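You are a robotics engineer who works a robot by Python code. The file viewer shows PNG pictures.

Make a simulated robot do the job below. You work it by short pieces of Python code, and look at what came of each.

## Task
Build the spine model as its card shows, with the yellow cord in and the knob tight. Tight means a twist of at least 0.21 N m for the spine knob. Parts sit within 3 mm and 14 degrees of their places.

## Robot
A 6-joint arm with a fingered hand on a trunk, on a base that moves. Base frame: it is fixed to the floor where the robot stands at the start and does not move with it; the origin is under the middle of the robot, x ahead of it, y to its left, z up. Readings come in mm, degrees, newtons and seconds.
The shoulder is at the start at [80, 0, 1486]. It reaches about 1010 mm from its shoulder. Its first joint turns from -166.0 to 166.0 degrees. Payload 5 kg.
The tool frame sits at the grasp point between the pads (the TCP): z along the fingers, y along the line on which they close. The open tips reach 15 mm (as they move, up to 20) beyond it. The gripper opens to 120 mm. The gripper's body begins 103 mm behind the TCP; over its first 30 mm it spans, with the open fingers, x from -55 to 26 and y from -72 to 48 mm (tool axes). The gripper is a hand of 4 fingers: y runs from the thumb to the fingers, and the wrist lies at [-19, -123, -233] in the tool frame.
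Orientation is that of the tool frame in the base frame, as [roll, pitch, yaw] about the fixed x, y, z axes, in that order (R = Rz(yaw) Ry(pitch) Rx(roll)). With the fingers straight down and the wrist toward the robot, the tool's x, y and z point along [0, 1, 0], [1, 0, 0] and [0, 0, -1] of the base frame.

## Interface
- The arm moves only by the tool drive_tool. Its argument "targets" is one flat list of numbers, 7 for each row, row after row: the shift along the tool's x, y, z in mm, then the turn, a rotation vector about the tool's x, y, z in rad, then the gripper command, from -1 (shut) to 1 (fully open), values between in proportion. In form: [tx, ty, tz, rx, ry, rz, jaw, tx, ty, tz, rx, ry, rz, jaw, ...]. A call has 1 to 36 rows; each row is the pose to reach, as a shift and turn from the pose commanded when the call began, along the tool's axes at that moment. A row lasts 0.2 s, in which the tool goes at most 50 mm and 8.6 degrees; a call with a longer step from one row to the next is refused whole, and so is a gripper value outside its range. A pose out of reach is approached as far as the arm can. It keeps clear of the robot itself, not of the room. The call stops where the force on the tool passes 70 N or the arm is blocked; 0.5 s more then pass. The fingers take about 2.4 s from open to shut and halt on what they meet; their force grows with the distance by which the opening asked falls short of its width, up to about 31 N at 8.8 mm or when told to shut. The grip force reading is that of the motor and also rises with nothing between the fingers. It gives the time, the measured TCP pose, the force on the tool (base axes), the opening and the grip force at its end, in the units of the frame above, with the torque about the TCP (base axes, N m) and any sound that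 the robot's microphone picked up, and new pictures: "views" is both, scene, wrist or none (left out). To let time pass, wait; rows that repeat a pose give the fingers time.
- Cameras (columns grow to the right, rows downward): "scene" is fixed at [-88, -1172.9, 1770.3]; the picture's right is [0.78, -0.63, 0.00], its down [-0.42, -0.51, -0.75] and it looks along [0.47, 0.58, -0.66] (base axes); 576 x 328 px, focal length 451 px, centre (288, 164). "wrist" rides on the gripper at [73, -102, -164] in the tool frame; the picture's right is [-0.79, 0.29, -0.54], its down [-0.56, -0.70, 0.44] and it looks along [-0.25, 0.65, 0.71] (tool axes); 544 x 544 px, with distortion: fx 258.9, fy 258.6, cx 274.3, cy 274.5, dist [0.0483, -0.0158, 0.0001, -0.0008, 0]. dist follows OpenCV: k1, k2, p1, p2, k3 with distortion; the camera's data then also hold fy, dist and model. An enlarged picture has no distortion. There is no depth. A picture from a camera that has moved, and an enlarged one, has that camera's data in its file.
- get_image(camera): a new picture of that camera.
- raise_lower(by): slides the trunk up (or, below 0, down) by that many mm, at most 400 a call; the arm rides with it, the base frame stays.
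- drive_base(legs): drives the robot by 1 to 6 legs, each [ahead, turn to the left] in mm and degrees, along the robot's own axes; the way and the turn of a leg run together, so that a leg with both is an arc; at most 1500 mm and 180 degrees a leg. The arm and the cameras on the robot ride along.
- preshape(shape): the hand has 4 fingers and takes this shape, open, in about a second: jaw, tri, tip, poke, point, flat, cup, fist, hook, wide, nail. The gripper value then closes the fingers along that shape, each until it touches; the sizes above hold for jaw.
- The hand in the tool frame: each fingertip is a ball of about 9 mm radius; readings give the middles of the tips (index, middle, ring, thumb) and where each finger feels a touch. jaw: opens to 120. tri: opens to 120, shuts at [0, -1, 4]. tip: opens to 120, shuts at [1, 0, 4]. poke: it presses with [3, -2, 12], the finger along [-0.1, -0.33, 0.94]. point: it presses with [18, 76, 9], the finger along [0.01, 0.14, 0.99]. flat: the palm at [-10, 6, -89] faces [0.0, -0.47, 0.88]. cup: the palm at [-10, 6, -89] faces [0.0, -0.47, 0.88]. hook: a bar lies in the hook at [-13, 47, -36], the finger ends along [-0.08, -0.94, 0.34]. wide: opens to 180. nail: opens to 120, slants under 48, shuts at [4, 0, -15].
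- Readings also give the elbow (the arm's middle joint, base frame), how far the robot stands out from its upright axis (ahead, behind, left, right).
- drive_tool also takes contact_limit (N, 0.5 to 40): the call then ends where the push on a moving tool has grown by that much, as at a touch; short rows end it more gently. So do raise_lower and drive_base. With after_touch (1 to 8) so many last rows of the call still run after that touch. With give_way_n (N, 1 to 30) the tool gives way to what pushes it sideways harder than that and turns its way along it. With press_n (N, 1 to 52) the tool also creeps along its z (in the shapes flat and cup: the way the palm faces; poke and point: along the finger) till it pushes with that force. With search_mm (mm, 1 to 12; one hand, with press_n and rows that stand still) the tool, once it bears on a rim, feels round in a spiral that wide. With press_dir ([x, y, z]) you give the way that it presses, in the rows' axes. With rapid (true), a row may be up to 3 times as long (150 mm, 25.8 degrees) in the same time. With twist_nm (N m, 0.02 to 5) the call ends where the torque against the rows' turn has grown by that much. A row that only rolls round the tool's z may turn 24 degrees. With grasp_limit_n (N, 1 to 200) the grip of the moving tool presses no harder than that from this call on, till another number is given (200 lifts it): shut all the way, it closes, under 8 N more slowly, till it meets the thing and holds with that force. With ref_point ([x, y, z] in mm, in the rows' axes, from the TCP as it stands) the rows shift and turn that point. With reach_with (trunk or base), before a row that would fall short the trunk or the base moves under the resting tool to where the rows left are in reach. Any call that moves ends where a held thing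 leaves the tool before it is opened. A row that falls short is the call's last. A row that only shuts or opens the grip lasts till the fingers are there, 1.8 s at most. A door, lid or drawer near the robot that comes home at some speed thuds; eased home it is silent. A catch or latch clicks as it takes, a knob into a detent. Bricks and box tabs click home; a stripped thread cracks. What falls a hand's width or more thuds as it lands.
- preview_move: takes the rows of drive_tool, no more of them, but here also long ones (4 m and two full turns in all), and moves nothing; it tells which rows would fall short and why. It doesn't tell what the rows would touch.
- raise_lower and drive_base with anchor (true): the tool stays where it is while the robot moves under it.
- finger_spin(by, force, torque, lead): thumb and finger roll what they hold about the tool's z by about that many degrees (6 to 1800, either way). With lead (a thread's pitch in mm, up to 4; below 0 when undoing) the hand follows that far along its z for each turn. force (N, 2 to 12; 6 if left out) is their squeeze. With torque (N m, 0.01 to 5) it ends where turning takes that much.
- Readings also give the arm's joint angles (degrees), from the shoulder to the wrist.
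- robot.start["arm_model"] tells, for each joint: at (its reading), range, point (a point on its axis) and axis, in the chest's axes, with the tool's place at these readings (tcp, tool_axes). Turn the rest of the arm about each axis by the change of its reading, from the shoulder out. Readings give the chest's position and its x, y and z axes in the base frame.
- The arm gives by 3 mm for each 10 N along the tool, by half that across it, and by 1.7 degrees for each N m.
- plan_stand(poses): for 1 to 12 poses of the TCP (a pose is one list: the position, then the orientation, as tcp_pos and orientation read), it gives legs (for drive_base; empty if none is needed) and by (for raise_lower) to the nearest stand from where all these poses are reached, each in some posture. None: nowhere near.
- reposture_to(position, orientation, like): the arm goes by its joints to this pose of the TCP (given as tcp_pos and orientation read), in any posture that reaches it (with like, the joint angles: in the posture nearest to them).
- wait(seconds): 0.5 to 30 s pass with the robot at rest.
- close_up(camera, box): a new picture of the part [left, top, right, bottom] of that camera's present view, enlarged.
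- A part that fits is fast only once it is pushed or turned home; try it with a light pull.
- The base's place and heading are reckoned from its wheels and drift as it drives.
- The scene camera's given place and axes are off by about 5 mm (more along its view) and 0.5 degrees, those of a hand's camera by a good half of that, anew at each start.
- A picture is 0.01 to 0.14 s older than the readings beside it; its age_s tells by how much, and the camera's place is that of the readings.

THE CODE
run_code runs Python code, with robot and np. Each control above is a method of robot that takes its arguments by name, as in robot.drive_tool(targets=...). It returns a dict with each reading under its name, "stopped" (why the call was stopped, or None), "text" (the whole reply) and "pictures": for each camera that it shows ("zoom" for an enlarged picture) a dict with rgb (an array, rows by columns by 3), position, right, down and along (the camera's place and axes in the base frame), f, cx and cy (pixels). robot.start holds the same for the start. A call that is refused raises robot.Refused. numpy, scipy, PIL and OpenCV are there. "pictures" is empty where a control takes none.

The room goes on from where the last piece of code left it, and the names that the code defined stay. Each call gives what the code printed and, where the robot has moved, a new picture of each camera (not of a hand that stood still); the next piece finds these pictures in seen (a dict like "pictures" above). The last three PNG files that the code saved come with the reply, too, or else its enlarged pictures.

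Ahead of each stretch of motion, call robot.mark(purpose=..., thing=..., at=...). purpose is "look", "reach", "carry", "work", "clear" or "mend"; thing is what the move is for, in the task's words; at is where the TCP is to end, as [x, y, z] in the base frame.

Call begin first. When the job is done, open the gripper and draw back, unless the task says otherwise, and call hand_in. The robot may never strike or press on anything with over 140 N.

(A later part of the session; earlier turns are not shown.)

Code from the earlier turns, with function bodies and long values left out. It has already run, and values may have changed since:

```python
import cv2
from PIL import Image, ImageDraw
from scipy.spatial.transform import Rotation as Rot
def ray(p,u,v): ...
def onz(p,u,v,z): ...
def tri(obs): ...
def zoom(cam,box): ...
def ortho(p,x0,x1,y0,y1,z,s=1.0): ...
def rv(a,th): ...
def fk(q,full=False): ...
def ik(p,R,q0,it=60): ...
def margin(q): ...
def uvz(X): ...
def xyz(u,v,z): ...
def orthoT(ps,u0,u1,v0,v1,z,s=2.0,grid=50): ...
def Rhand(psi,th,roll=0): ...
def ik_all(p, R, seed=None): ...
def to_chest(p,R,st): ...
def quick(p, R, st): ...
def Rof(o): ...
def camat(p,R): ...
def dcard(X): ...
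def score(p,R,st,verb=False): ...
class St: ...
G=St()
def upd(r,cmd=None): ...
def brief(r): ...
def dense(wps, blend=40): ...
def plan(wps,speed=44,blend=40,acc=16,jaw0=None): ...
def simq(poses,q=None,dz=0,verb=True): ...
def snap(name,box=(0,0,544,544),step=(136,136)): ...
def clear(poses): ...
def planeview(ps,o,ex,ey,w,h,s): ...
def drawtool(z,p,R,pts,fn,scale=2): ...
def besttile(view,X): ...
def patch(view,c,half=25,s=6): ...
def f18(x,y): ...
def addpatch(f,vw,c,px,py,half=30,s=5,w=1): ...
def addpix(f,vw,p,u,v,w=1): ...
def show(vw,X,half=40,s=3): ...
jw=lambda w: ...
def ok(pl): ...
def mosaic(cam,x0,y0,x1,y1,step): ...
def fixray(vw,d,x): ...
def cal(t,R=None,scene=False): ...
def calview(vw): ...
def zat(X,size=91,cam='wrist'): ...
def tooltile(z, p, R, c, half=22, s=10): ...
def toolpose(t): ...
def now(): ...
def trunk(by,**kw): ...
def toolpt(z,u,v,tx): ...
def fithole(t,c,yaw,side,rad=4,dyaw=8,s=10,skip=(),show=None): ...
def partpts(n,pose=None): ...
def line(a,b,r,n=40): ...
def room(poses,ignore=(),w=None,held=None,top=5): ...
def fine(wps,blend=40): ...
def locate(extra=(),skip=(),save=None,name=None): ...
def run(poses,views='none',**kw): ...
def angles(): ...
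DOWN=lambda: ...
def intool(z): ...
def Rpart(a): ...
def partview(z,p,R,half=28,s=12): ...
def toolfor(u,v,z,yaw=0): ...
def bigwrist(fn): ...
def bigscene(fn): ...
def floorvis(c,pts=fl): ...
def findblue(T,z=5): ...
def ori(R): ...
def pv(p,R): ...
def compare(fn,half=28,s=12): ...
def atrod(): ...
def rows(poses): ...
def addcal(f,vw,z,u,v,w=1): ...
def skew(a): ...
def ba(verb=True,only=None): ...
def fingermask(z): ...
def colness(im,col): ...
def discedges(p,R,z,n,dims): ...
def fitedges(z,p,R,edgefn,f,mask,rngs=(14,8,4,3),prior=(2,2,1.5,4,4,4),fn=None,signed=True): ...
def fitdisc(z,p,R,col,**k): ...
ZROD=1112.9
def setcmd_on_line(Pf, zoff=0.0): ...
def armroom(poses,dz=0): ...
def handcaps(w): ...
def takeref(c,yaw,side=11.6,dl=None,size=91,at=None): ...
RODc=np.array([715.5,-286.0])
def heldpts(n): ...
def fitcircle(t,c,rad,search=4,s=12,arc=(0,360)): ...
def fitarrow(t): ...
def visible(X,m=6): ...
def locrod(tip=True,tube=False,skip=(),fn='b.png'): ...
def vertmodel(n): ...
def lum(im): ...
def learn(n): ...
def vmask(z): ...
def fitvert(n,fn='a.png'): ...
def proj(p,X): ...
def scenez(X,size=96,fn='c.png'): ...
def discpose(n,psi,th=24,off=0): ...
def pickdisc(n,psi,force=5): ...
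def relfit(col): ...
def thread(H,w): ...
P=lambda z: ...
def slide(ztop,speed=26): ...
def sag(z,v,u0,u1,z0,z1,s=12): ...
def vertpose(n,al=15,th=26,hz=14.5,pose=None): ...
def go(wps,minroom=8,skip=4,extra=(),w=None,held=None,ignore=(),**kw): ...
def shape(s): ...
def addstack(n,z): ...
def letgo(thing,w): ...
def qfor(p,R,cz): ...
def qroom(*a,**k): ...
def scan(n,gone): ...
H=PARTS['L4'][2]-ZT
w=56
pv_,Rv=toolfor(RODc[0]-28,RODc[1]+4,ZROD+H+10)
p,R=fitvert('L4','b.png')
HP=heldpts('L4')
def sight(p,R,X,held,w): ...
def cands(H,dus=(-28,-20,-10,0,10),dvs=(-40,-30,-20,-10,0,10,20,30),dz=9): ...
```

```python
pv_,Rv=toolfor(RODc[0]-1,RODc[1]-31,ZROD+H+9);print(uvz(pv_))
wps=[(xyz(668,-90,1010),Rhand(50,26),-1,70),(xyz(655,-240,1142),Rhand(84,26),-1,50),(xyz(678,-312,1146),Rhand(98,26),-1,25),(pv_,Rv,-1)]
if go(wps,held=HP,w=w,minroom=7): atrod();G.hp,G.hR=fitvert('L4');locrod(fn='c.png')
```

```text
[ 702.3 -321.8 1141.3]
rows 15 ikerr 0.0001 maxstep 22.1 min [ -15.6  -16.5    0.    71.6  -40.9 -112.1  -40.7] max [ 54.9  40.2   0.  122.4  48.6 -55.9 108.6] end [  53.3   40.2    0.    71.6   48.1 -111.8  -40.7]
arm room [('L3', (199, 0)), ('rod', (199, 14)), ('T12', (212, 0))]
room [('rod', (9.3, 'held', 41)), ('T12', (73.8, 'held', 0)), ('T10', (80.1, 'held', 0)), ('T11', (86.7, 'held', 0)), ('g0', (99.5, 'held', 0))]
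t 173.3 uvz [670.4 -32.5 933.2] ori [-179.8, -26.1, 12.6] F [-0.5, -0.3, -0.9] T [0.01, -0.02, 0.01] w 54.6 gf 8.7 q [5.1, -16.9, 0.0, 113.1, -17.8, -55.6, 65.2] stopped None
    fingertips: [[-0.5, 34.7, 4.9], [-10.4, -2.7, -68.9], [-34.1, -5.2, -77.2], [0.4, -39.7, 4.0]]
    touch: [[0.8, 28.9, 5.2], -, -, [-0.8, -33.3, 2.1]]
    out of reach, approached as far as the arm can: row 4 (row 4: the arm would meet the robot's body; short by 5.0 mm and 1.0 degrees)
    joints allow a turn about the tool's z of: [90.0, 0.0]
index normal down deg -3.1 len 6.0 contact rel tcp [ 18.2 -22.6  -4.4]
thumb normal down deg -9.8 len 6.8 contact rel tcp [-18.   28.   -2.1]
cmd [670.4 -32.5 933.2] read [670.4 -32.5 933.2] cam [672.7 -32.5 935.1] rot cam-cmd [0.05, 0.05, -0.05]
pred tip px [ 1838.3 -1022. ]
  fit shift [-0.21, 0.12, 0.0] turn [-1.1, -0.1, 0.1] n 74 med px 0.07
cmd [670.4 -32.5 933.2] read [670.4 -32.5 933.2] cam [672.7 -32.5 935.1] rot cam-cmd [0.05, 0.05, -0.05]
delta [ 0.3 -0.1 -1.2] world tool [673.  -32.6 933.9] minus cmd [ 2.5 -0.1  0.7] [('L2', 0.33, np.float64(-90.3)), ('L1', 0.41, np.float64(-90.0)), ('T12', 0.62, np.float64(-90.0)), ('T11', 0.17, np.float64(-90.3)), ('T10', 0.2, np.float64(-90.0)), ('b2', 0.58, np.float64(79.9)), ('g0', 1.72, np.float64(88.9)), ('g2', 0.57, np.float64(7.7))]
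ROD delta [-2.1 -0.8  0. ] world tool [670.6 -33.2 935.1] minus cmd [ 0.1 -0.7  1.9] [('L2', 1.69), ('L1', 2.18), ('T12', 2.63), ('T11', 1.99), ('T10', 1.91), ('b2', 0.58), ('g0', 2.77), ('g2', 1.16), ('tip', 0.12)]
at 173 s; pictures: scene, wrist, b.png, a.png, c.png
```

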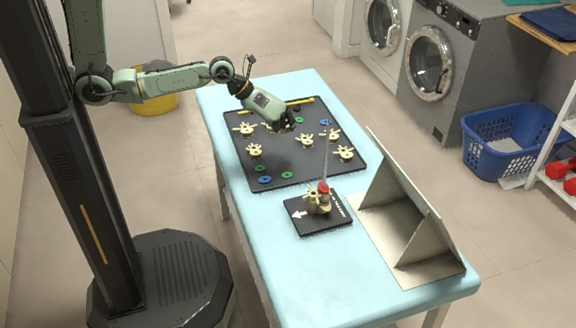

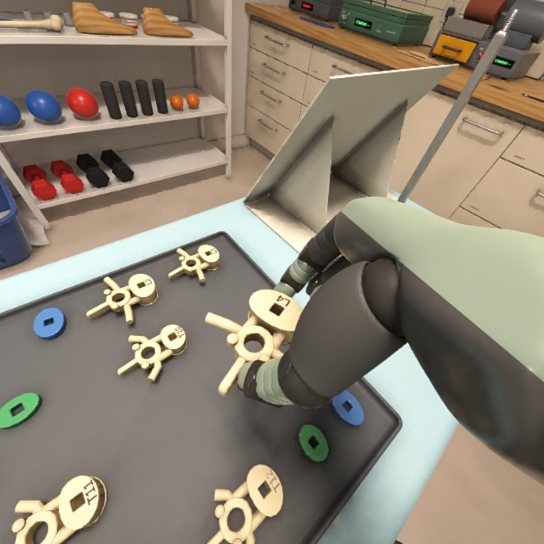

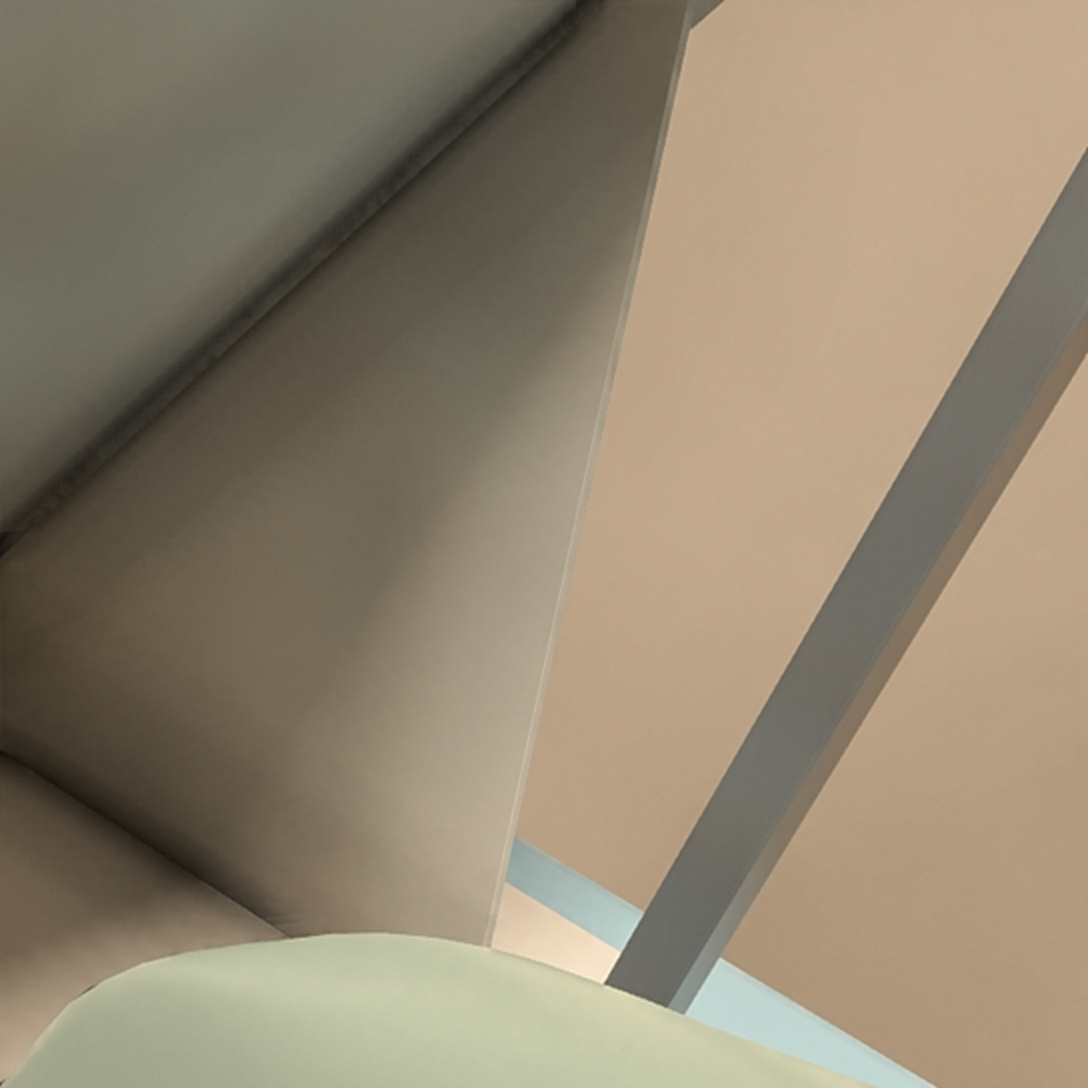

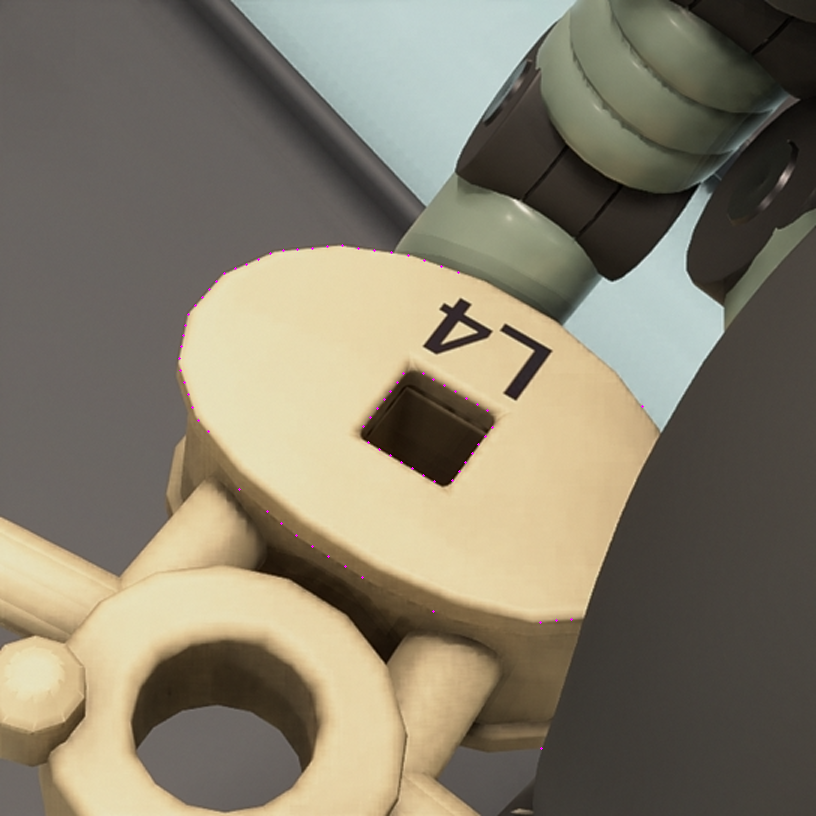

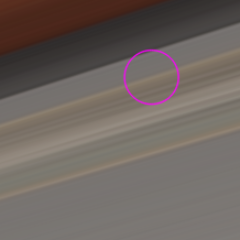

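```python
def go(wps,minroom=8,skip=4,extra=(),w=None,held=None,ignore=(),dry=False,q2min=-13.5,**kw):
    pk={k:kw.pop(k) for k in('speed','acc','blend') if k in kw};pk.setdefault('acc',11)
    pl=plan(wps,**pk);Q=armroom(pl);m=room(fine(wps,pk.get('blend',40))[skip::2],w=w,held=held,ignore=ignore)
    if m<minroom: print('NOT RUN: too near');return False
    if Q[:,1].min()<min(q2min,G.q[1]-.3) or Q[:,5].min()<-114.6: print('NOT RUN: joint guard',np.round(Q[:,1]),np.round(Q[:,5]));return False
    if len(pl)>36 or not ok((pl+list(extra))[:36]): print('NOT RUN');return False
    if dry: print('dry ok');return False
    r=run(pl,**kw);return r['stopped'] is None and 'out of reach' not in r['text']
pv_,Rv=toolfor(RODc[0]-1,RODc[1]-31,ZROD+H+9)
wps=[(xyz(678,-110,1010),Rhand(56,26),-1,70),(xyz(658,-240,1142),Rhand(84,26),-1,50),(xyz(678,-312,1146),Rhand(98,26),-1,25),(pv_,Rv,-1)]
if go(wps,held=HP,w=w,minroom=7): atrod();G.hp,G.hR=fitvert('L4');locrod(fn='c.png')
```

```text
rows 13 ikerr 0.0001 maxstep 16.4 min [   7.6  -17.     0.    71.5  -14.3 -112.1  -40.6] max [ 54.9  40.2   0.  119.   48.6 -55.4  59.9] end [  53.3   40.2    0.    71.5   48.2 -111.7  -40.6]
arm room [('rod', (198, 5)), ('T12', (284, 0)), ('rim', (295, 0))]
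room [('rod', (9.3, 'held', 33)), ('T12', (140.2, 'held', 0)), ('card', (141.1, 'index', 33)), ('g1', (147.3, 'held', 0)), ('g0', (154.7, 'held', 0))]
would fall short: row 1 (row 1: the arm would meet the robot's body; short by 3.0 mm and 1.0 degrees; another posture of the arm reaches the last pose; with reach_with the robot looks for a place from which the rows are in reach)
fingertips at the last pose, as now bent (base frame): [[587.0, -545.0, 1139.0], [545.0, -585.0, 1200.0], [541.0, -609.0, 1198.0], [512.0, -539.0, 1140.0]]
NOT RUN
at 173 s; pictures: scene, wrist
```

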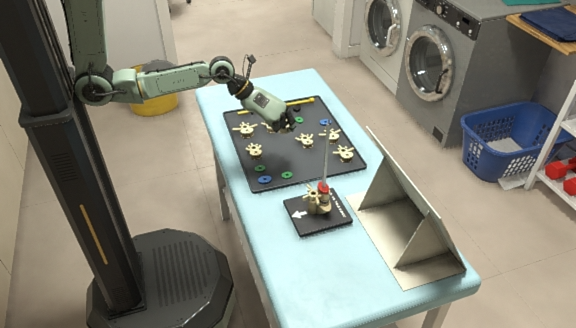

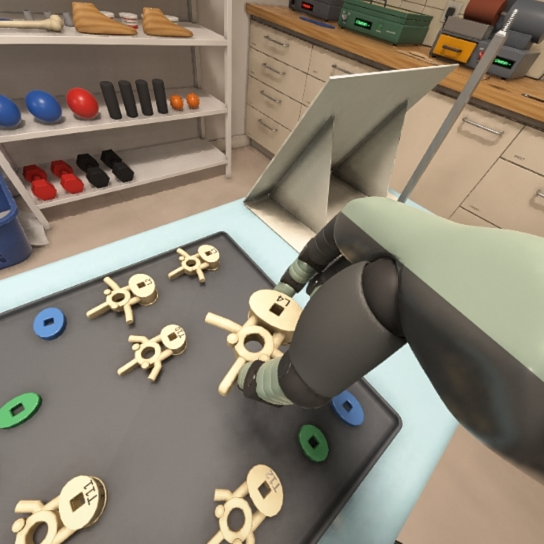

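```python
wps=[(xyz(705,-100,990),Rhand(54,26),-1,60),(xyz(668,-225,1140),Rhand(84,26),-1,45),(xyz(676,-308,1146),Rhand(98,26),-1,25),(pv_,Rv,-1)]
if go(wps,held=HP,w=w,minroom=7): atrod();G.hp,G.hR=fitvert('L4');locrod(fn='c.png')
```

```text
rows 13 ikerr 0.0001 maxstep 15.9 min [   7.5  -16.6    0.    71.5  -14.4 -112.3  -40.6] max [ 54.6  40.2   0.  115.5  48.7 -55.3  60.1] end [  53.3   40.2    0.    71.5   48.2 -111.7  -40.6]
arm room [('rod', (181, 5)), ('T12', (282, 0)), ('rim', (294, 0))]
room [('rod', (8.7, 'held', 34)), ('card', (128.2, 'index', 13)), ('T12', (139.1, 'held', 0)), ('g1', (144.3, 'held', 0)), ('T10', (151.8, 'held', 0))]
t 176.4 uvz [ 706.3 -317.5 1142.3] ori [180.0, -26.9, 84.7] F [0.2, -0.8, 0.3] T [0.0, 0.01, -0.02] w 54.4 gf 9.7 q [52.9, 40.1, 0.0, 71.7, 48.1, -111.4, -40.1] stopped None
    fingertips: [[-0.5, 34.7, 4.9], [-10.4, -2.7, -68.9], [-34.1, -5.2, -77.2], [0.4, -39.7, 4.0]]
    touch: [[1.3, 28.6, 4.8], -, -, [-1.0, -33.2, 2.8]]
    joints allow a turn about the tool's z of: [70.0, -20.0]
index normal down deg -8.2 len 6.4 contact rel tcp [26.8 10.6 -3.7]
thumb normal down deg -3.7 len 6.8 contact rel tcp [-32.2  -8.2  -2.9]
cmd [ 702.4 -321.8 1141.2] read [ 706.3 -317.5 1142.3] cam [ 705.9 -318.8 1142. ] rot cam-cmd [0.02, 0.05, -0.26]
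pred tip px [373.1 553.5]
  fit shift [-0.36, 0.37, -0.0] turn [-1.9, 0.0, 0.2] n 78 med px 0.14
cmd [ 702.4 -321.8 1141.2] read [ 706.3 -317.5 1142.3] cam [ 705.9 -318.8 1142. ] rot cam-cmd [0.02, 0.05, -0.26]
delta [-0.1 -0.7 -0.2] world tool [ 705.9 -319.4 1141.8] minus cmd [3.5 2.4 0.6] [('L3', 0.56, np.float64(-89.8)), ('L2', 0.29, np.float64(-90.3)), ('L1', 0.41, np.float64(-90.0)), ('T12', 0.29, np.float64(-90.4)), ('T11', 0.15, np.float64(-92.2)), ('T10', 0.16, np.float64(-91.0)), ('b0', 0.54, np.float64(89.2)), ('b2', 0.96, np.float64(80.5)), ('b3', 0.36, np.float64(41.2)), ('g0', 0.36, np.float64(89.2)), ('g1', 0.53, np.float64(90.0)), ('g2', 0.44, np.float64(8.6))]
ROD delta [ 0.1 -0.8  0.3] world tool [ 706.  -319.6 1142.2] minus cmd [3.6 2.2 1. ] [('L3', 0.36), ('L2', 0.22), ('L1', 0.39), ('T12', 0.14), ('T11', 0.1), ('T10', 0.1), ('b0', 0.57), ('b2', 1.24), ('b3', 0.62), ('g0', 0.46), ('g1', 0.55), ('g2', 0.72), ('arrow', 0.58), ('tip', 0.09)]
at 176 s; pictures: scene, wrist, b.png, a.png, c.png
```

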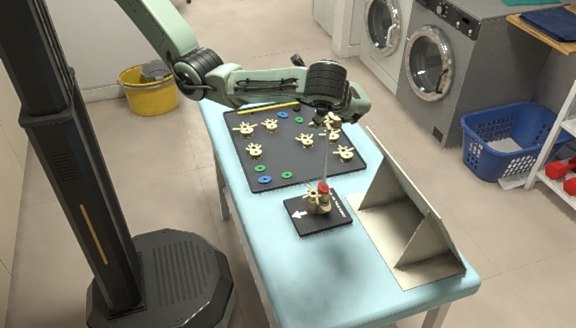

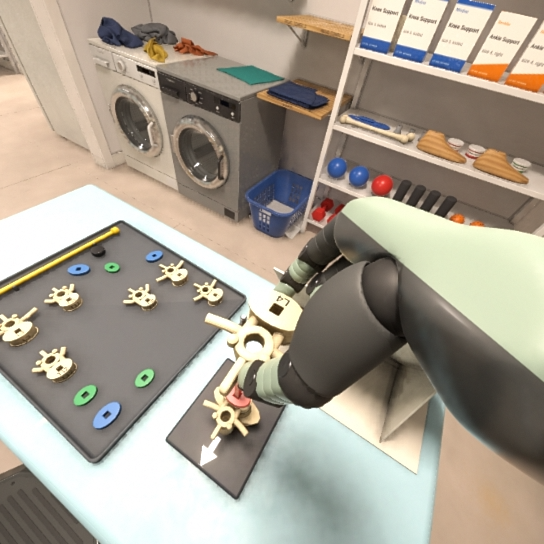

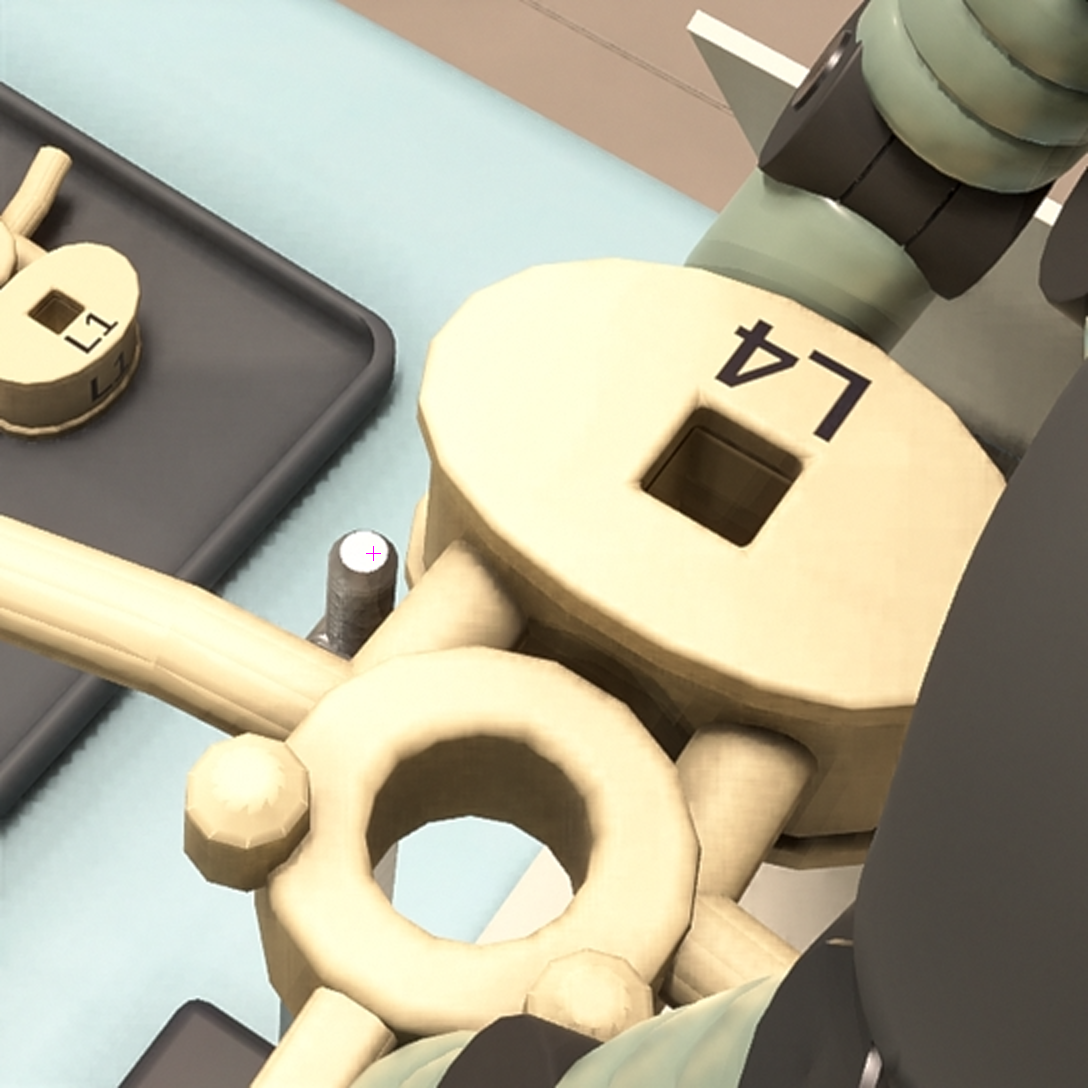

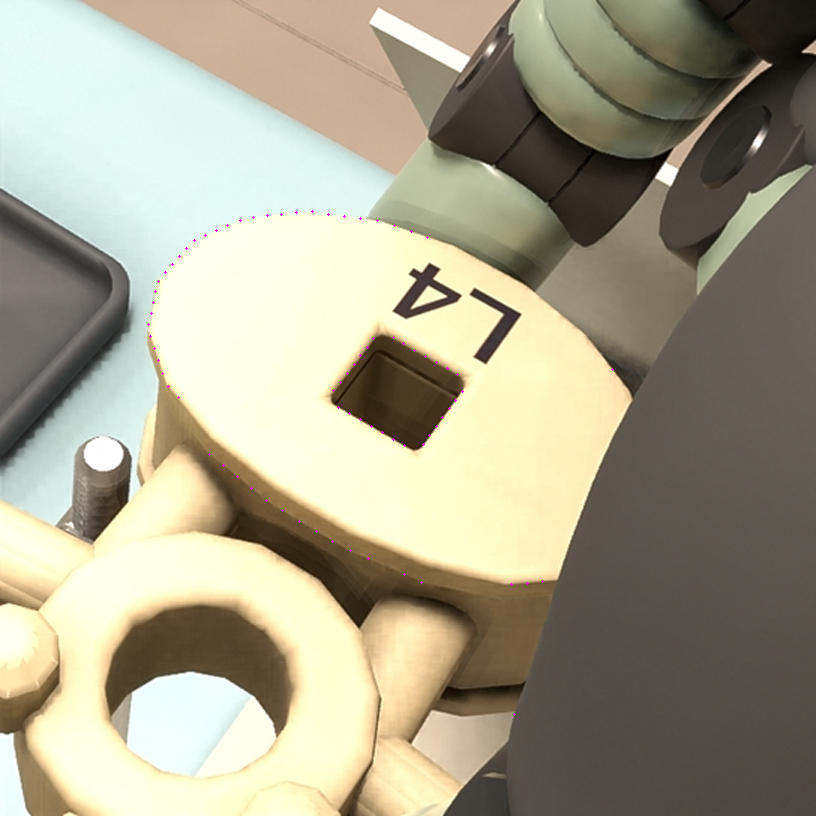

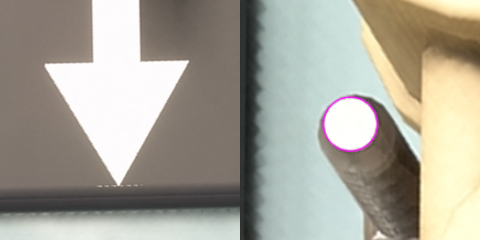

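```python
def over(H,w,dtray):
    G.cmd=(G.wp.copy(),G.cmd[1]);print('tilt of hand',round(np.degrees(np.arcsin(P(1000)[1][2,0])),1))
    if room([P(1000),P(1050)],w=w,top=1)<2: print('too near');return False
    pl=plan([(*P(ZROD+H+8),8),P(ZROD+H+3.5)],speed=14,acc=7)
    if not ok(pl+[P(950)]): return False
    run(pl);locate();G.wp=G.wp+dtray
    b=G.wp+G.tR@(G.hp+G.hR@np.array([0,0,-H]));e=uvz(b)-np.array([*RODc,ZROD]);print('hole bottom minus tip',e,'part rot',uvz(np.degrees(Rot.from_matrix(G.tR@G.hR@Rpart(0).T).as_rotvec())))
    return e
def down1(H):
    r=run([P(z) for z in np.linspace(ZROD+H+3.5,1088,7)[1:]],contact_limit=4);angles();compare('a.png');return r['stopped'] is None and 'touch in row' not in r['text']
e=over(H,w,xyz(.2,-.1,.5)-xyz(0,0,0))
if e is not False and np.hypot(*e[:2])<1.0: down1(H)
```

```text
tilt of hand 27.5
room [('rod', (10.2, 'index', 0))]
t 177.5 uvz [ 704.1 -288.8 1136. ] ori [179.5, -27.5, 85.1] F [-0.1, 0.2, -0.4] T [-0.03, -0.01, 0.01] w 54.4 gf 8.8 q [51.5, 36.4, 0.0, 77.2, 49.3, -111.9, -37.5] stopped None
    fingertips: [[-0.5, 34.7, 4.9], [-10.4, -2.7, -68.9], [-34.1, -5.2, -77.2], [0.4, -39.7, 4.0]]
    touch: [[1.0, 28.9, 5.2], -, -, [-1.7, -33.4, 2.4]]
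    joints allow a turn about the tool's z of: [60.0, -10.0]
cmd [ 703.3 -290.1 1135.6] read [ 704.1 -288.8 1136. ] cam [ 703.  -288.9 1135.5] rot cam-cmd [-0.01, -0.06, 0.19]
delta [ 1.8 -0.8 -0.1] world tool [ 704.8 -289.7 1135.4] minus cmd [ 1.5  0.4 -0.2] [('L3', 0.34, np.float64(-90.0)), ('L2', 0.44, np.float64(-90.1)), ('L1', 0.44, np.float64(-90.0)), ('T12', 0.01, np.float64(-90.1)), ('T11', 0.08, np.float64(-91.7)), ('T10', 0.21, np.float64(-90.8)), ('b0', 0.12, np.float64(89.4)), ('b2', 0.71, np.float64(80.0)), ('b3', 0.31, np.float64(41.2)), ('g0', 0.7, np.float64(89.5)), ('g1', 0.1, np.float64(89.5)), ('g2', 0.32, np.float64(8.8))]
hole bottom minus tip [1.4 1.1 3.8] part rot [-0.  -0.1  0.2]
at 178 s; pictures: scene, wrist, 589_zoom.png, 590_zoom.png, 591_zoom.png
```

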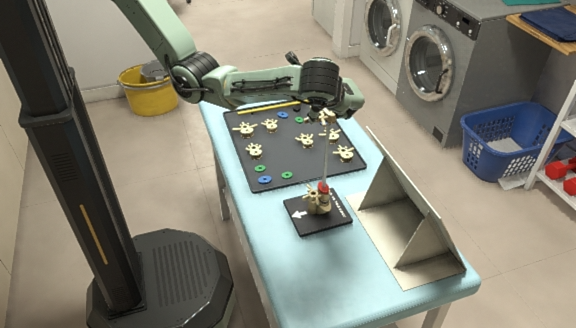

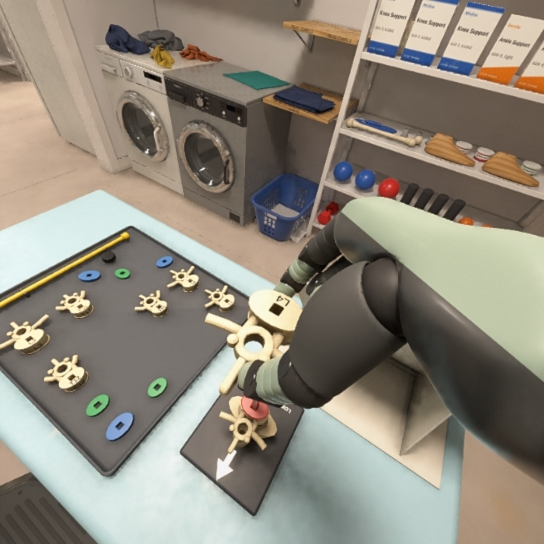

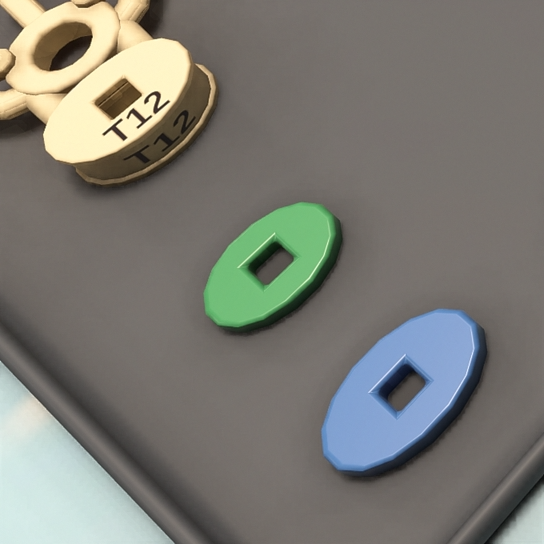

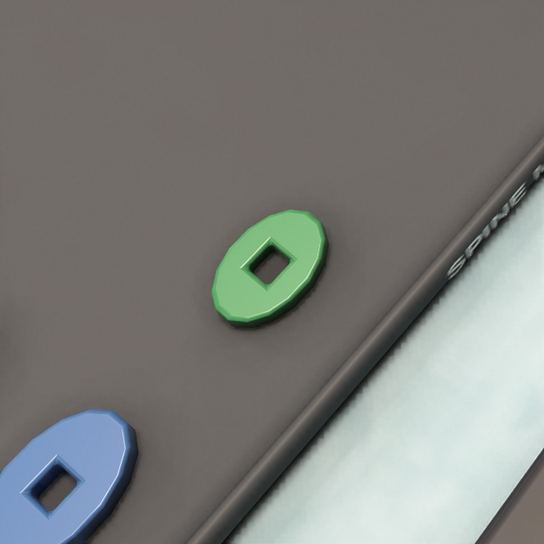

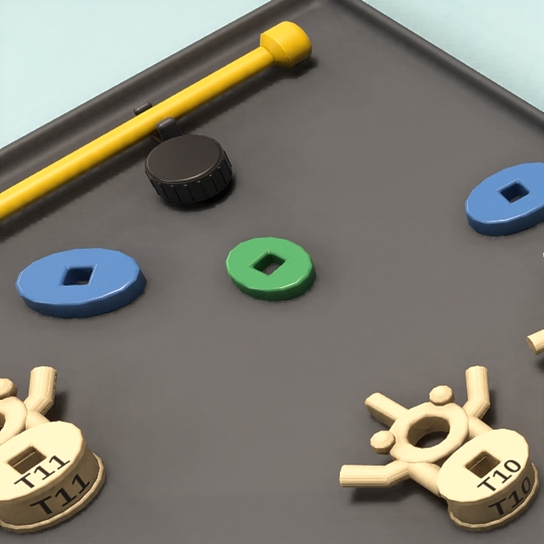

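```python
G.off=np.array([-.3,.8])-np.array([.9,.7])
if down1(H): G.z2=G.z2;p,R=fitvert('L4','b.png');locrod(tip=True,fn='c.png')
```

```text
t 180.0 uvz [ 702.3 -290.9 1084. ] ori [179.5, -27.5, 85.2] F [0.8, 2.5, 0.5] T [0.03, 0.0, 0.04] w 55.2 gf 8.7 q [51.8, 34.8, 0.0, 70.9, 47.3, -106.9, -43.9] stopped None
    fingertips: [[1.1, 34.9, 5.1], [-10.4, -2.7, -68.9], [-34.1, -5.2, -77.2], [0.4, -39.7, 4.0]]
    touch: [[1.4, 29.0, 5.0], -, -, [-0.9, -33.5, 2.2]]
    joints allow a turn about the tool's z of: [90.0, -40.0]
index normal down deg -1.8 len 5.9 contact rel tcp [27.1 11.1 -3.6]
thumb normal down deg -9.1 len 6.6 contact rel tcp [-32.4  -8.6  -2.6]
cmd [ 702.4 -290.8 1081.8] read [ 702.3 -290.9 1084. ] cam [ 704.  -290.6 1083.9] rot cam-cmd [0.06, -0.12, 0.38]
  fit shift [-0.6, 1.21, -0.01] turn [-0.7, -0.9, 2.7] n 66 med px 0.3
cmd [ 702.4 -290.8 1081.8] read [ 702.3 -290.9 1084. ] cam [ 704.  -290.6 1083.9] rot cam-cmd [0.06, -0.12, 0.38]
delta [ 0.2 -2.4 -0.8] world tool [ 704.2 -293.  1083.1] minus cmd [ 1.8 -2.1  1.3] [('L2', 0.14, np.float64(-89.9)), ('L1', 0.13, np.float64(-90.0)), ('T12', 0.67, np.float64(-90.3)), ('T11', 0.52, np.float64(-91.7)), ('T10', 0.19, np.float64(-90.8)), ('b0', 0.35, np.float64(90.0)), ('b2', 0.58, np.float64(81.3)), ('b3', 1.11, np.float64(42.2)), ('g0', 0.35, np.float64(90.0)), ('g1', 0.33, np.float64(90.0)), ('g2', 0.35, np.float64(8.8))]
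ROD delta [ 0.4 -1.7 -1.3] world tool [ 704.3 -292.3 1082.6] minus cmd [ 2.  -1.5  0.8] [('L2', 0.35), ('L1', 0.31), ('T12', 0.43), ('T11', 0.41), ('T10', 0.28), ('b0', 0.76), ('b2', 0.54), ('b3', 1.11), ('g0', 0.54), ('g1', 0.67), ('g2', 0.43), ('arrow', 1.09), ('tip', 0.08)]
at 180 s; pictures: scene, wrist, a.png, b.png, c.png
```

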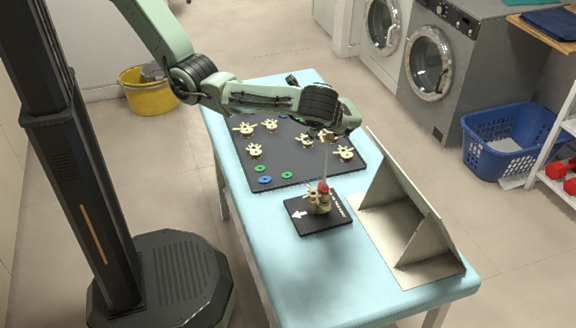

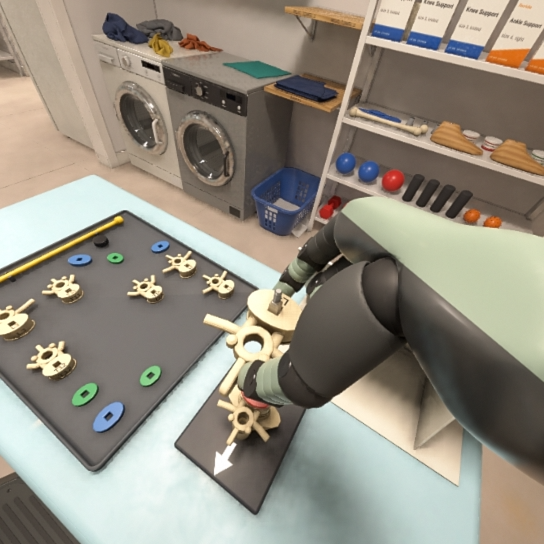

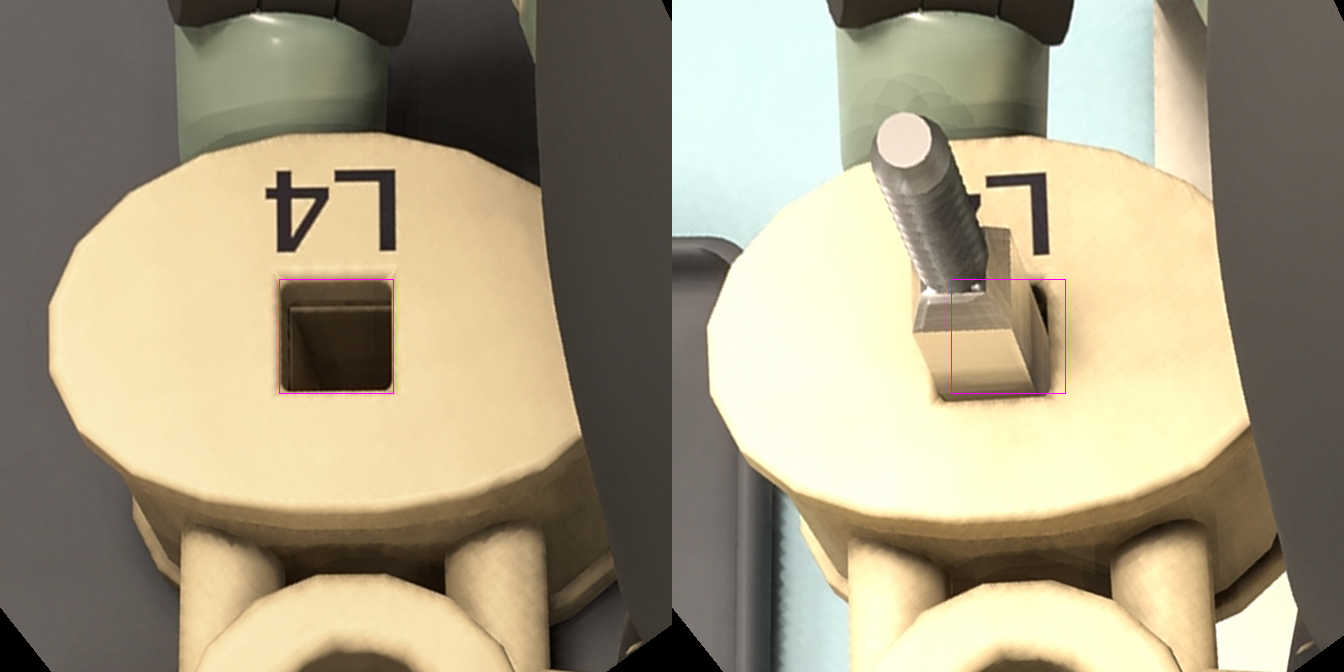

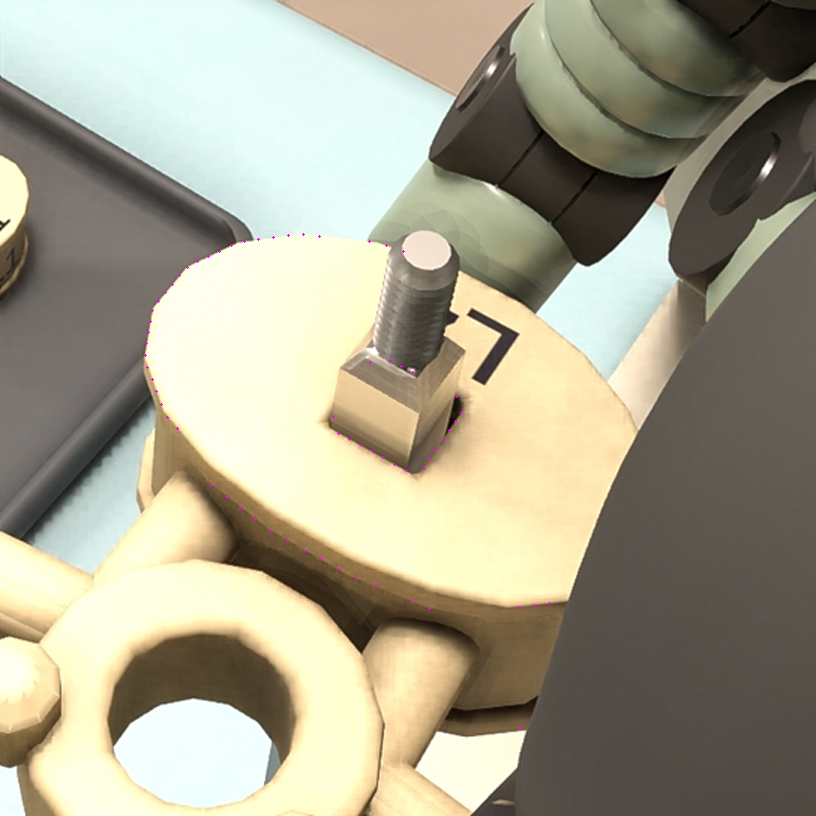

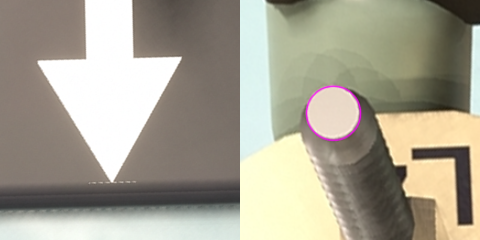

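```python
G.cmd=(G.wp.copy(),G.cmd[1]);G.off=np.array([0,.2]);zt=879+H
pl=plan([P(zt+7)],speed=26,acc=8)+[P(zt+4),P(zt+2.5),P(zt+2)];simq(pl)
if ok(pl): slide(zt);locate();p,R=fitvert('L4','b.png');print('top',uvz(G.wp+G.tR@p));scenez(xyz(*RODc,880),64)
```

```text
rows 13 ikerr 0.0001 maxstep 6.7 min [  51.7   33.9    0.    27.7   44.7 -106.   -70.1] max [ 51.7  41.2   0.   70.   47.  -80.8 -44.4] end [ 51.7  41.2   0.   27.7  45.4 -80.8 -70.1]
t 182.9 uvz [ 701.3 -289.4  901.4] ori [179.9, -27.2, 84.6] F [0.0, -1.7, -0.6] T [0.02, 0.0, 0.0] w 55.2 gf 8.7 q [51.7, 39.5, 0.0, 31.3, 45.0, -81.7, -68.7] stopped None
    fingertips: [[0.5, 35.7, 5.7], [-10.4, -2.7, -68.9], [-34.1, -5.2, -77.2], [1.4, -38.0, 3.6]]
    touch: [[1.4, 29.9, 5.4], -, -, [1.4, -32.8, 2.6]]
    joints allow a turn about the tool's z of: [140.0, 0.0]
index normal down deg -6.5 len 5.9 contact rel tcp [28.  11.3 -4.1]
thumb normal down deg -9.8 len 5.3 contact rel tcp [-32.3  -6.1  -1.7]
cmd [ 703.6 -290.7  900.2] read [ 701.3 -289.4  901.4] cam [ 702.  -290.   902.1] rot cam-cmd [-0.41, 0.05, -0.3]
top [ 713.9 -285.1  908.3]
cmd [ 703.6 -290.7  900.2] read [ 701.3 -289.4  901.4] cam [ 702.  -290.   902.1] rot cam-cmd [-0.41, 0.05, -0.3]
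delta [ 0.2 -1.2 -0.7] world tool [ 702.1 -291.2  901.4] minus cmd [-1.5 -0.4  1.2] [('L2', 0.21, np.float64(-90.0)), ('L1', 0.26, np.float64(-90.0)), ('T10', 0.21, np.float64(-91.9)), ('b0', 0.2, np.float64(90.0)), ('b2', 0.67, np.float64(80.5)), ('b3', 0.39, np.float64(42.0)), ('g1', 0.26, np.float64(90.0)), ('g2', 0.12, np.float64(8.2))]
  fit shift [0.41, 1.02, -0.08] turn [-1.4, -0.3, 0.9] n 67 med px 0.17
top [ 714.9 -285.6  907.5]
at 183 s; pictures: scene, wrist, a.png, b.png, c.png
```

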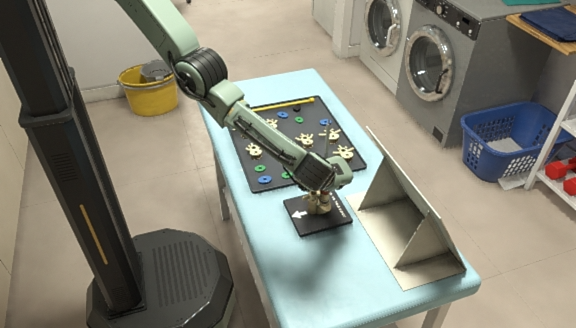

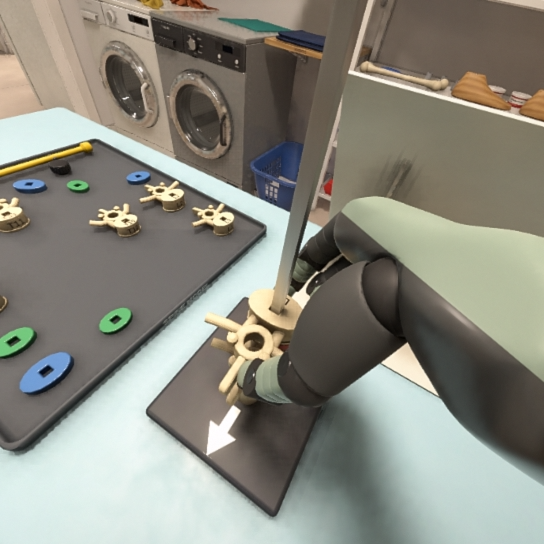

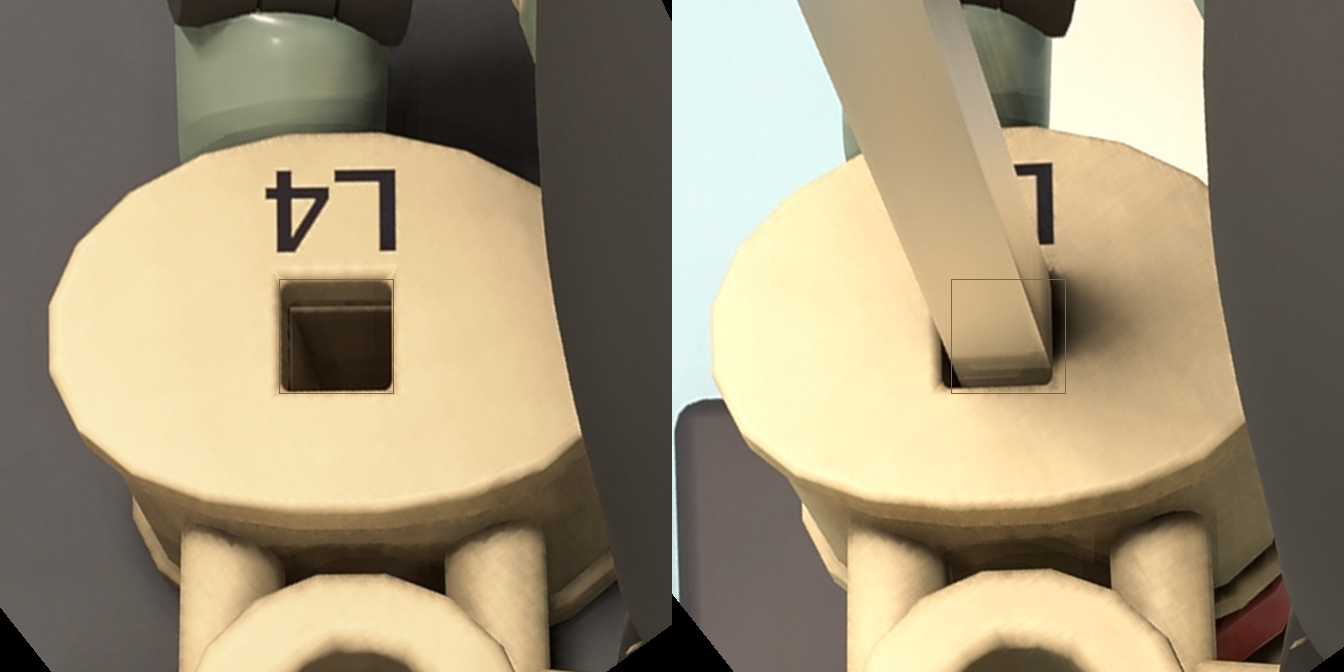

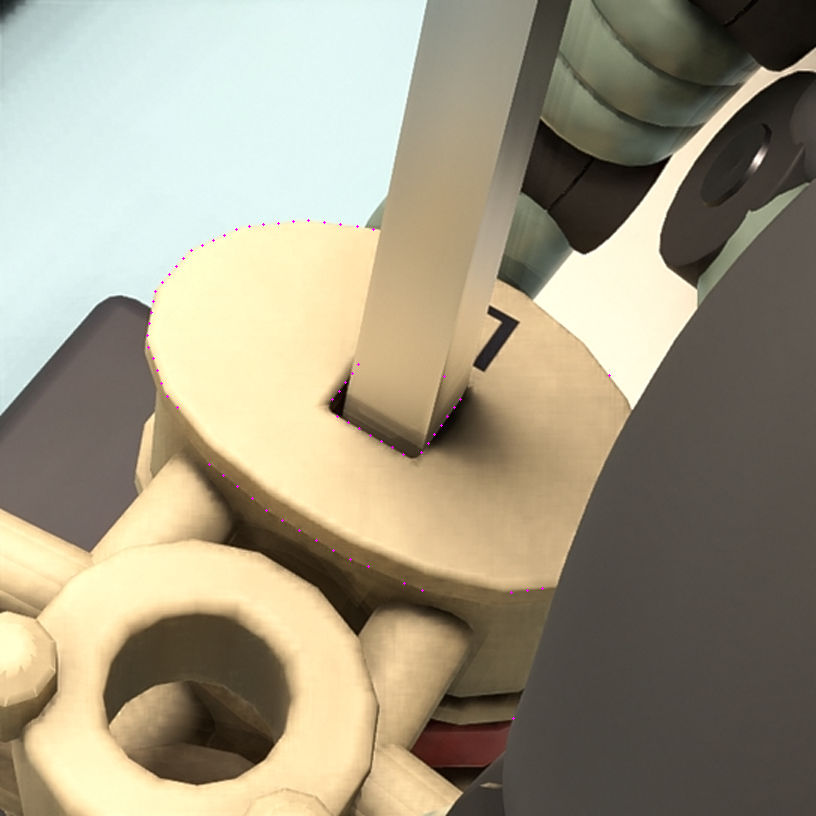

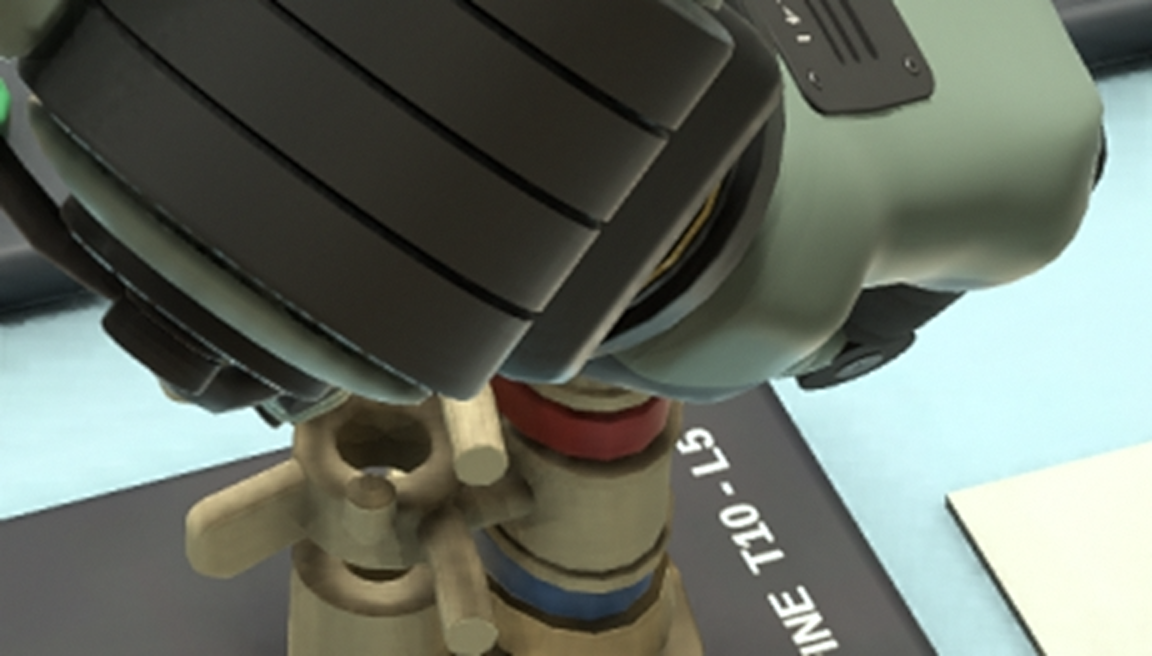

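```python
scan('b0',());scan('b3',());scan('b2',())
```

```text
b0 minor -20 -20 [('g0', (-2.2, 'thumb', 0)), ('rim', (-2.2, 'index', 0))] -0.6 [(-13, -86), (-11, -79), (-6, -69)]
b0 minor -10 -10 [('g0', (-3.8, 'thumb', 0)), ('rim', (-3.7, 'index', 0))] -1.9 [(-16, -77), (-14, -70), (-10, -61)]
b0 minor 0 0 [('rim', (-5.0, 'ring', 0)), ('g0', (-3.5, 'thumb', 0))] -2.3 [(-19, -68), (-18, -60), (-13, -51)]
b0 minor 10 10 [('rim', (-5.1, 'ring', 0)), ('g0', (-1.0, 'thumb', 0))] -1.7 [(-22, -58), (-20, -50), (-15, -40)]
b0 minor 20 20 [('rim', (-4.3, 'ring', 0)), ('g0', (3.5, 'thumb', 0))] -0.6 [(-23, -49), (-21, -40), (-17, -29)]
b3 minor 10 -38 [('T11', (-3.8, 'index', 0)), ('cord', (0.8, 'thumb', 0))] -1.3 [None, None, None]
b3 minor 20 -28 [('T11', (-4.2, 'ring', 0)), ('cord', (-1.6, 'thumb', 0))] -2.6 [(37, -99), None, None]
b3 major -10 32 [('T11', (-5.5, 'ring', 0)), ('cord', (0.6, 'thumb', 0))] -1.6 [(6, -71), (8, -63), (15, -51)]
b3 major 0 42 [('T11', (-3.3, 'ring', 0)), ('g2', (3.2, 'index', 0))] 0.6 [(3, -64), (5, -55), (11, -44)]
b3 major 10 52 [('T11', (0.7, 'ring', 0)), ('g2', (2.0, 'index', 0))] 3.5 [(1, -57), (3, -48), (9, -36)]
b3 major 20 62 [('g2', (3.7, 'index', 0)), ('T11', (7.3, 'ring', 0))] 5.6 [(0, -51), (2, -41), (7, -28)]
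b3 minor -20 112 [('g2', (-4.0, 'ring', 0)), ('T11', (-2.5, 'thumb', 0))] -0.4 [(8, -59), (10, -50), (18, -37)]
b2 minor -20 -30 [('L2', (-0.0, 'index', 0)), ('rim', (7.7, 'thumb', 0))] 0.9 [None, None, None]
b2 minor -10 -20 [('L2', (-3.8, 'index', 0)), ('rim', (13.0, 'thumb', 0))] -2.1 [None, None, None]
b2 minor 0 -10 [('L2', (-3.1, 'index', 0)), ('rim', (18.1, 'thumb', 0))] -0.8 [None, None, None]
b2 minor 10 0 [('L2', (-3.4, 'middle', 0)), ('rim', (22.3, 'index', 0))] -1.1 [(34, -73), None, None]
at 183 s; pictures: none, as the robot has not moved
```

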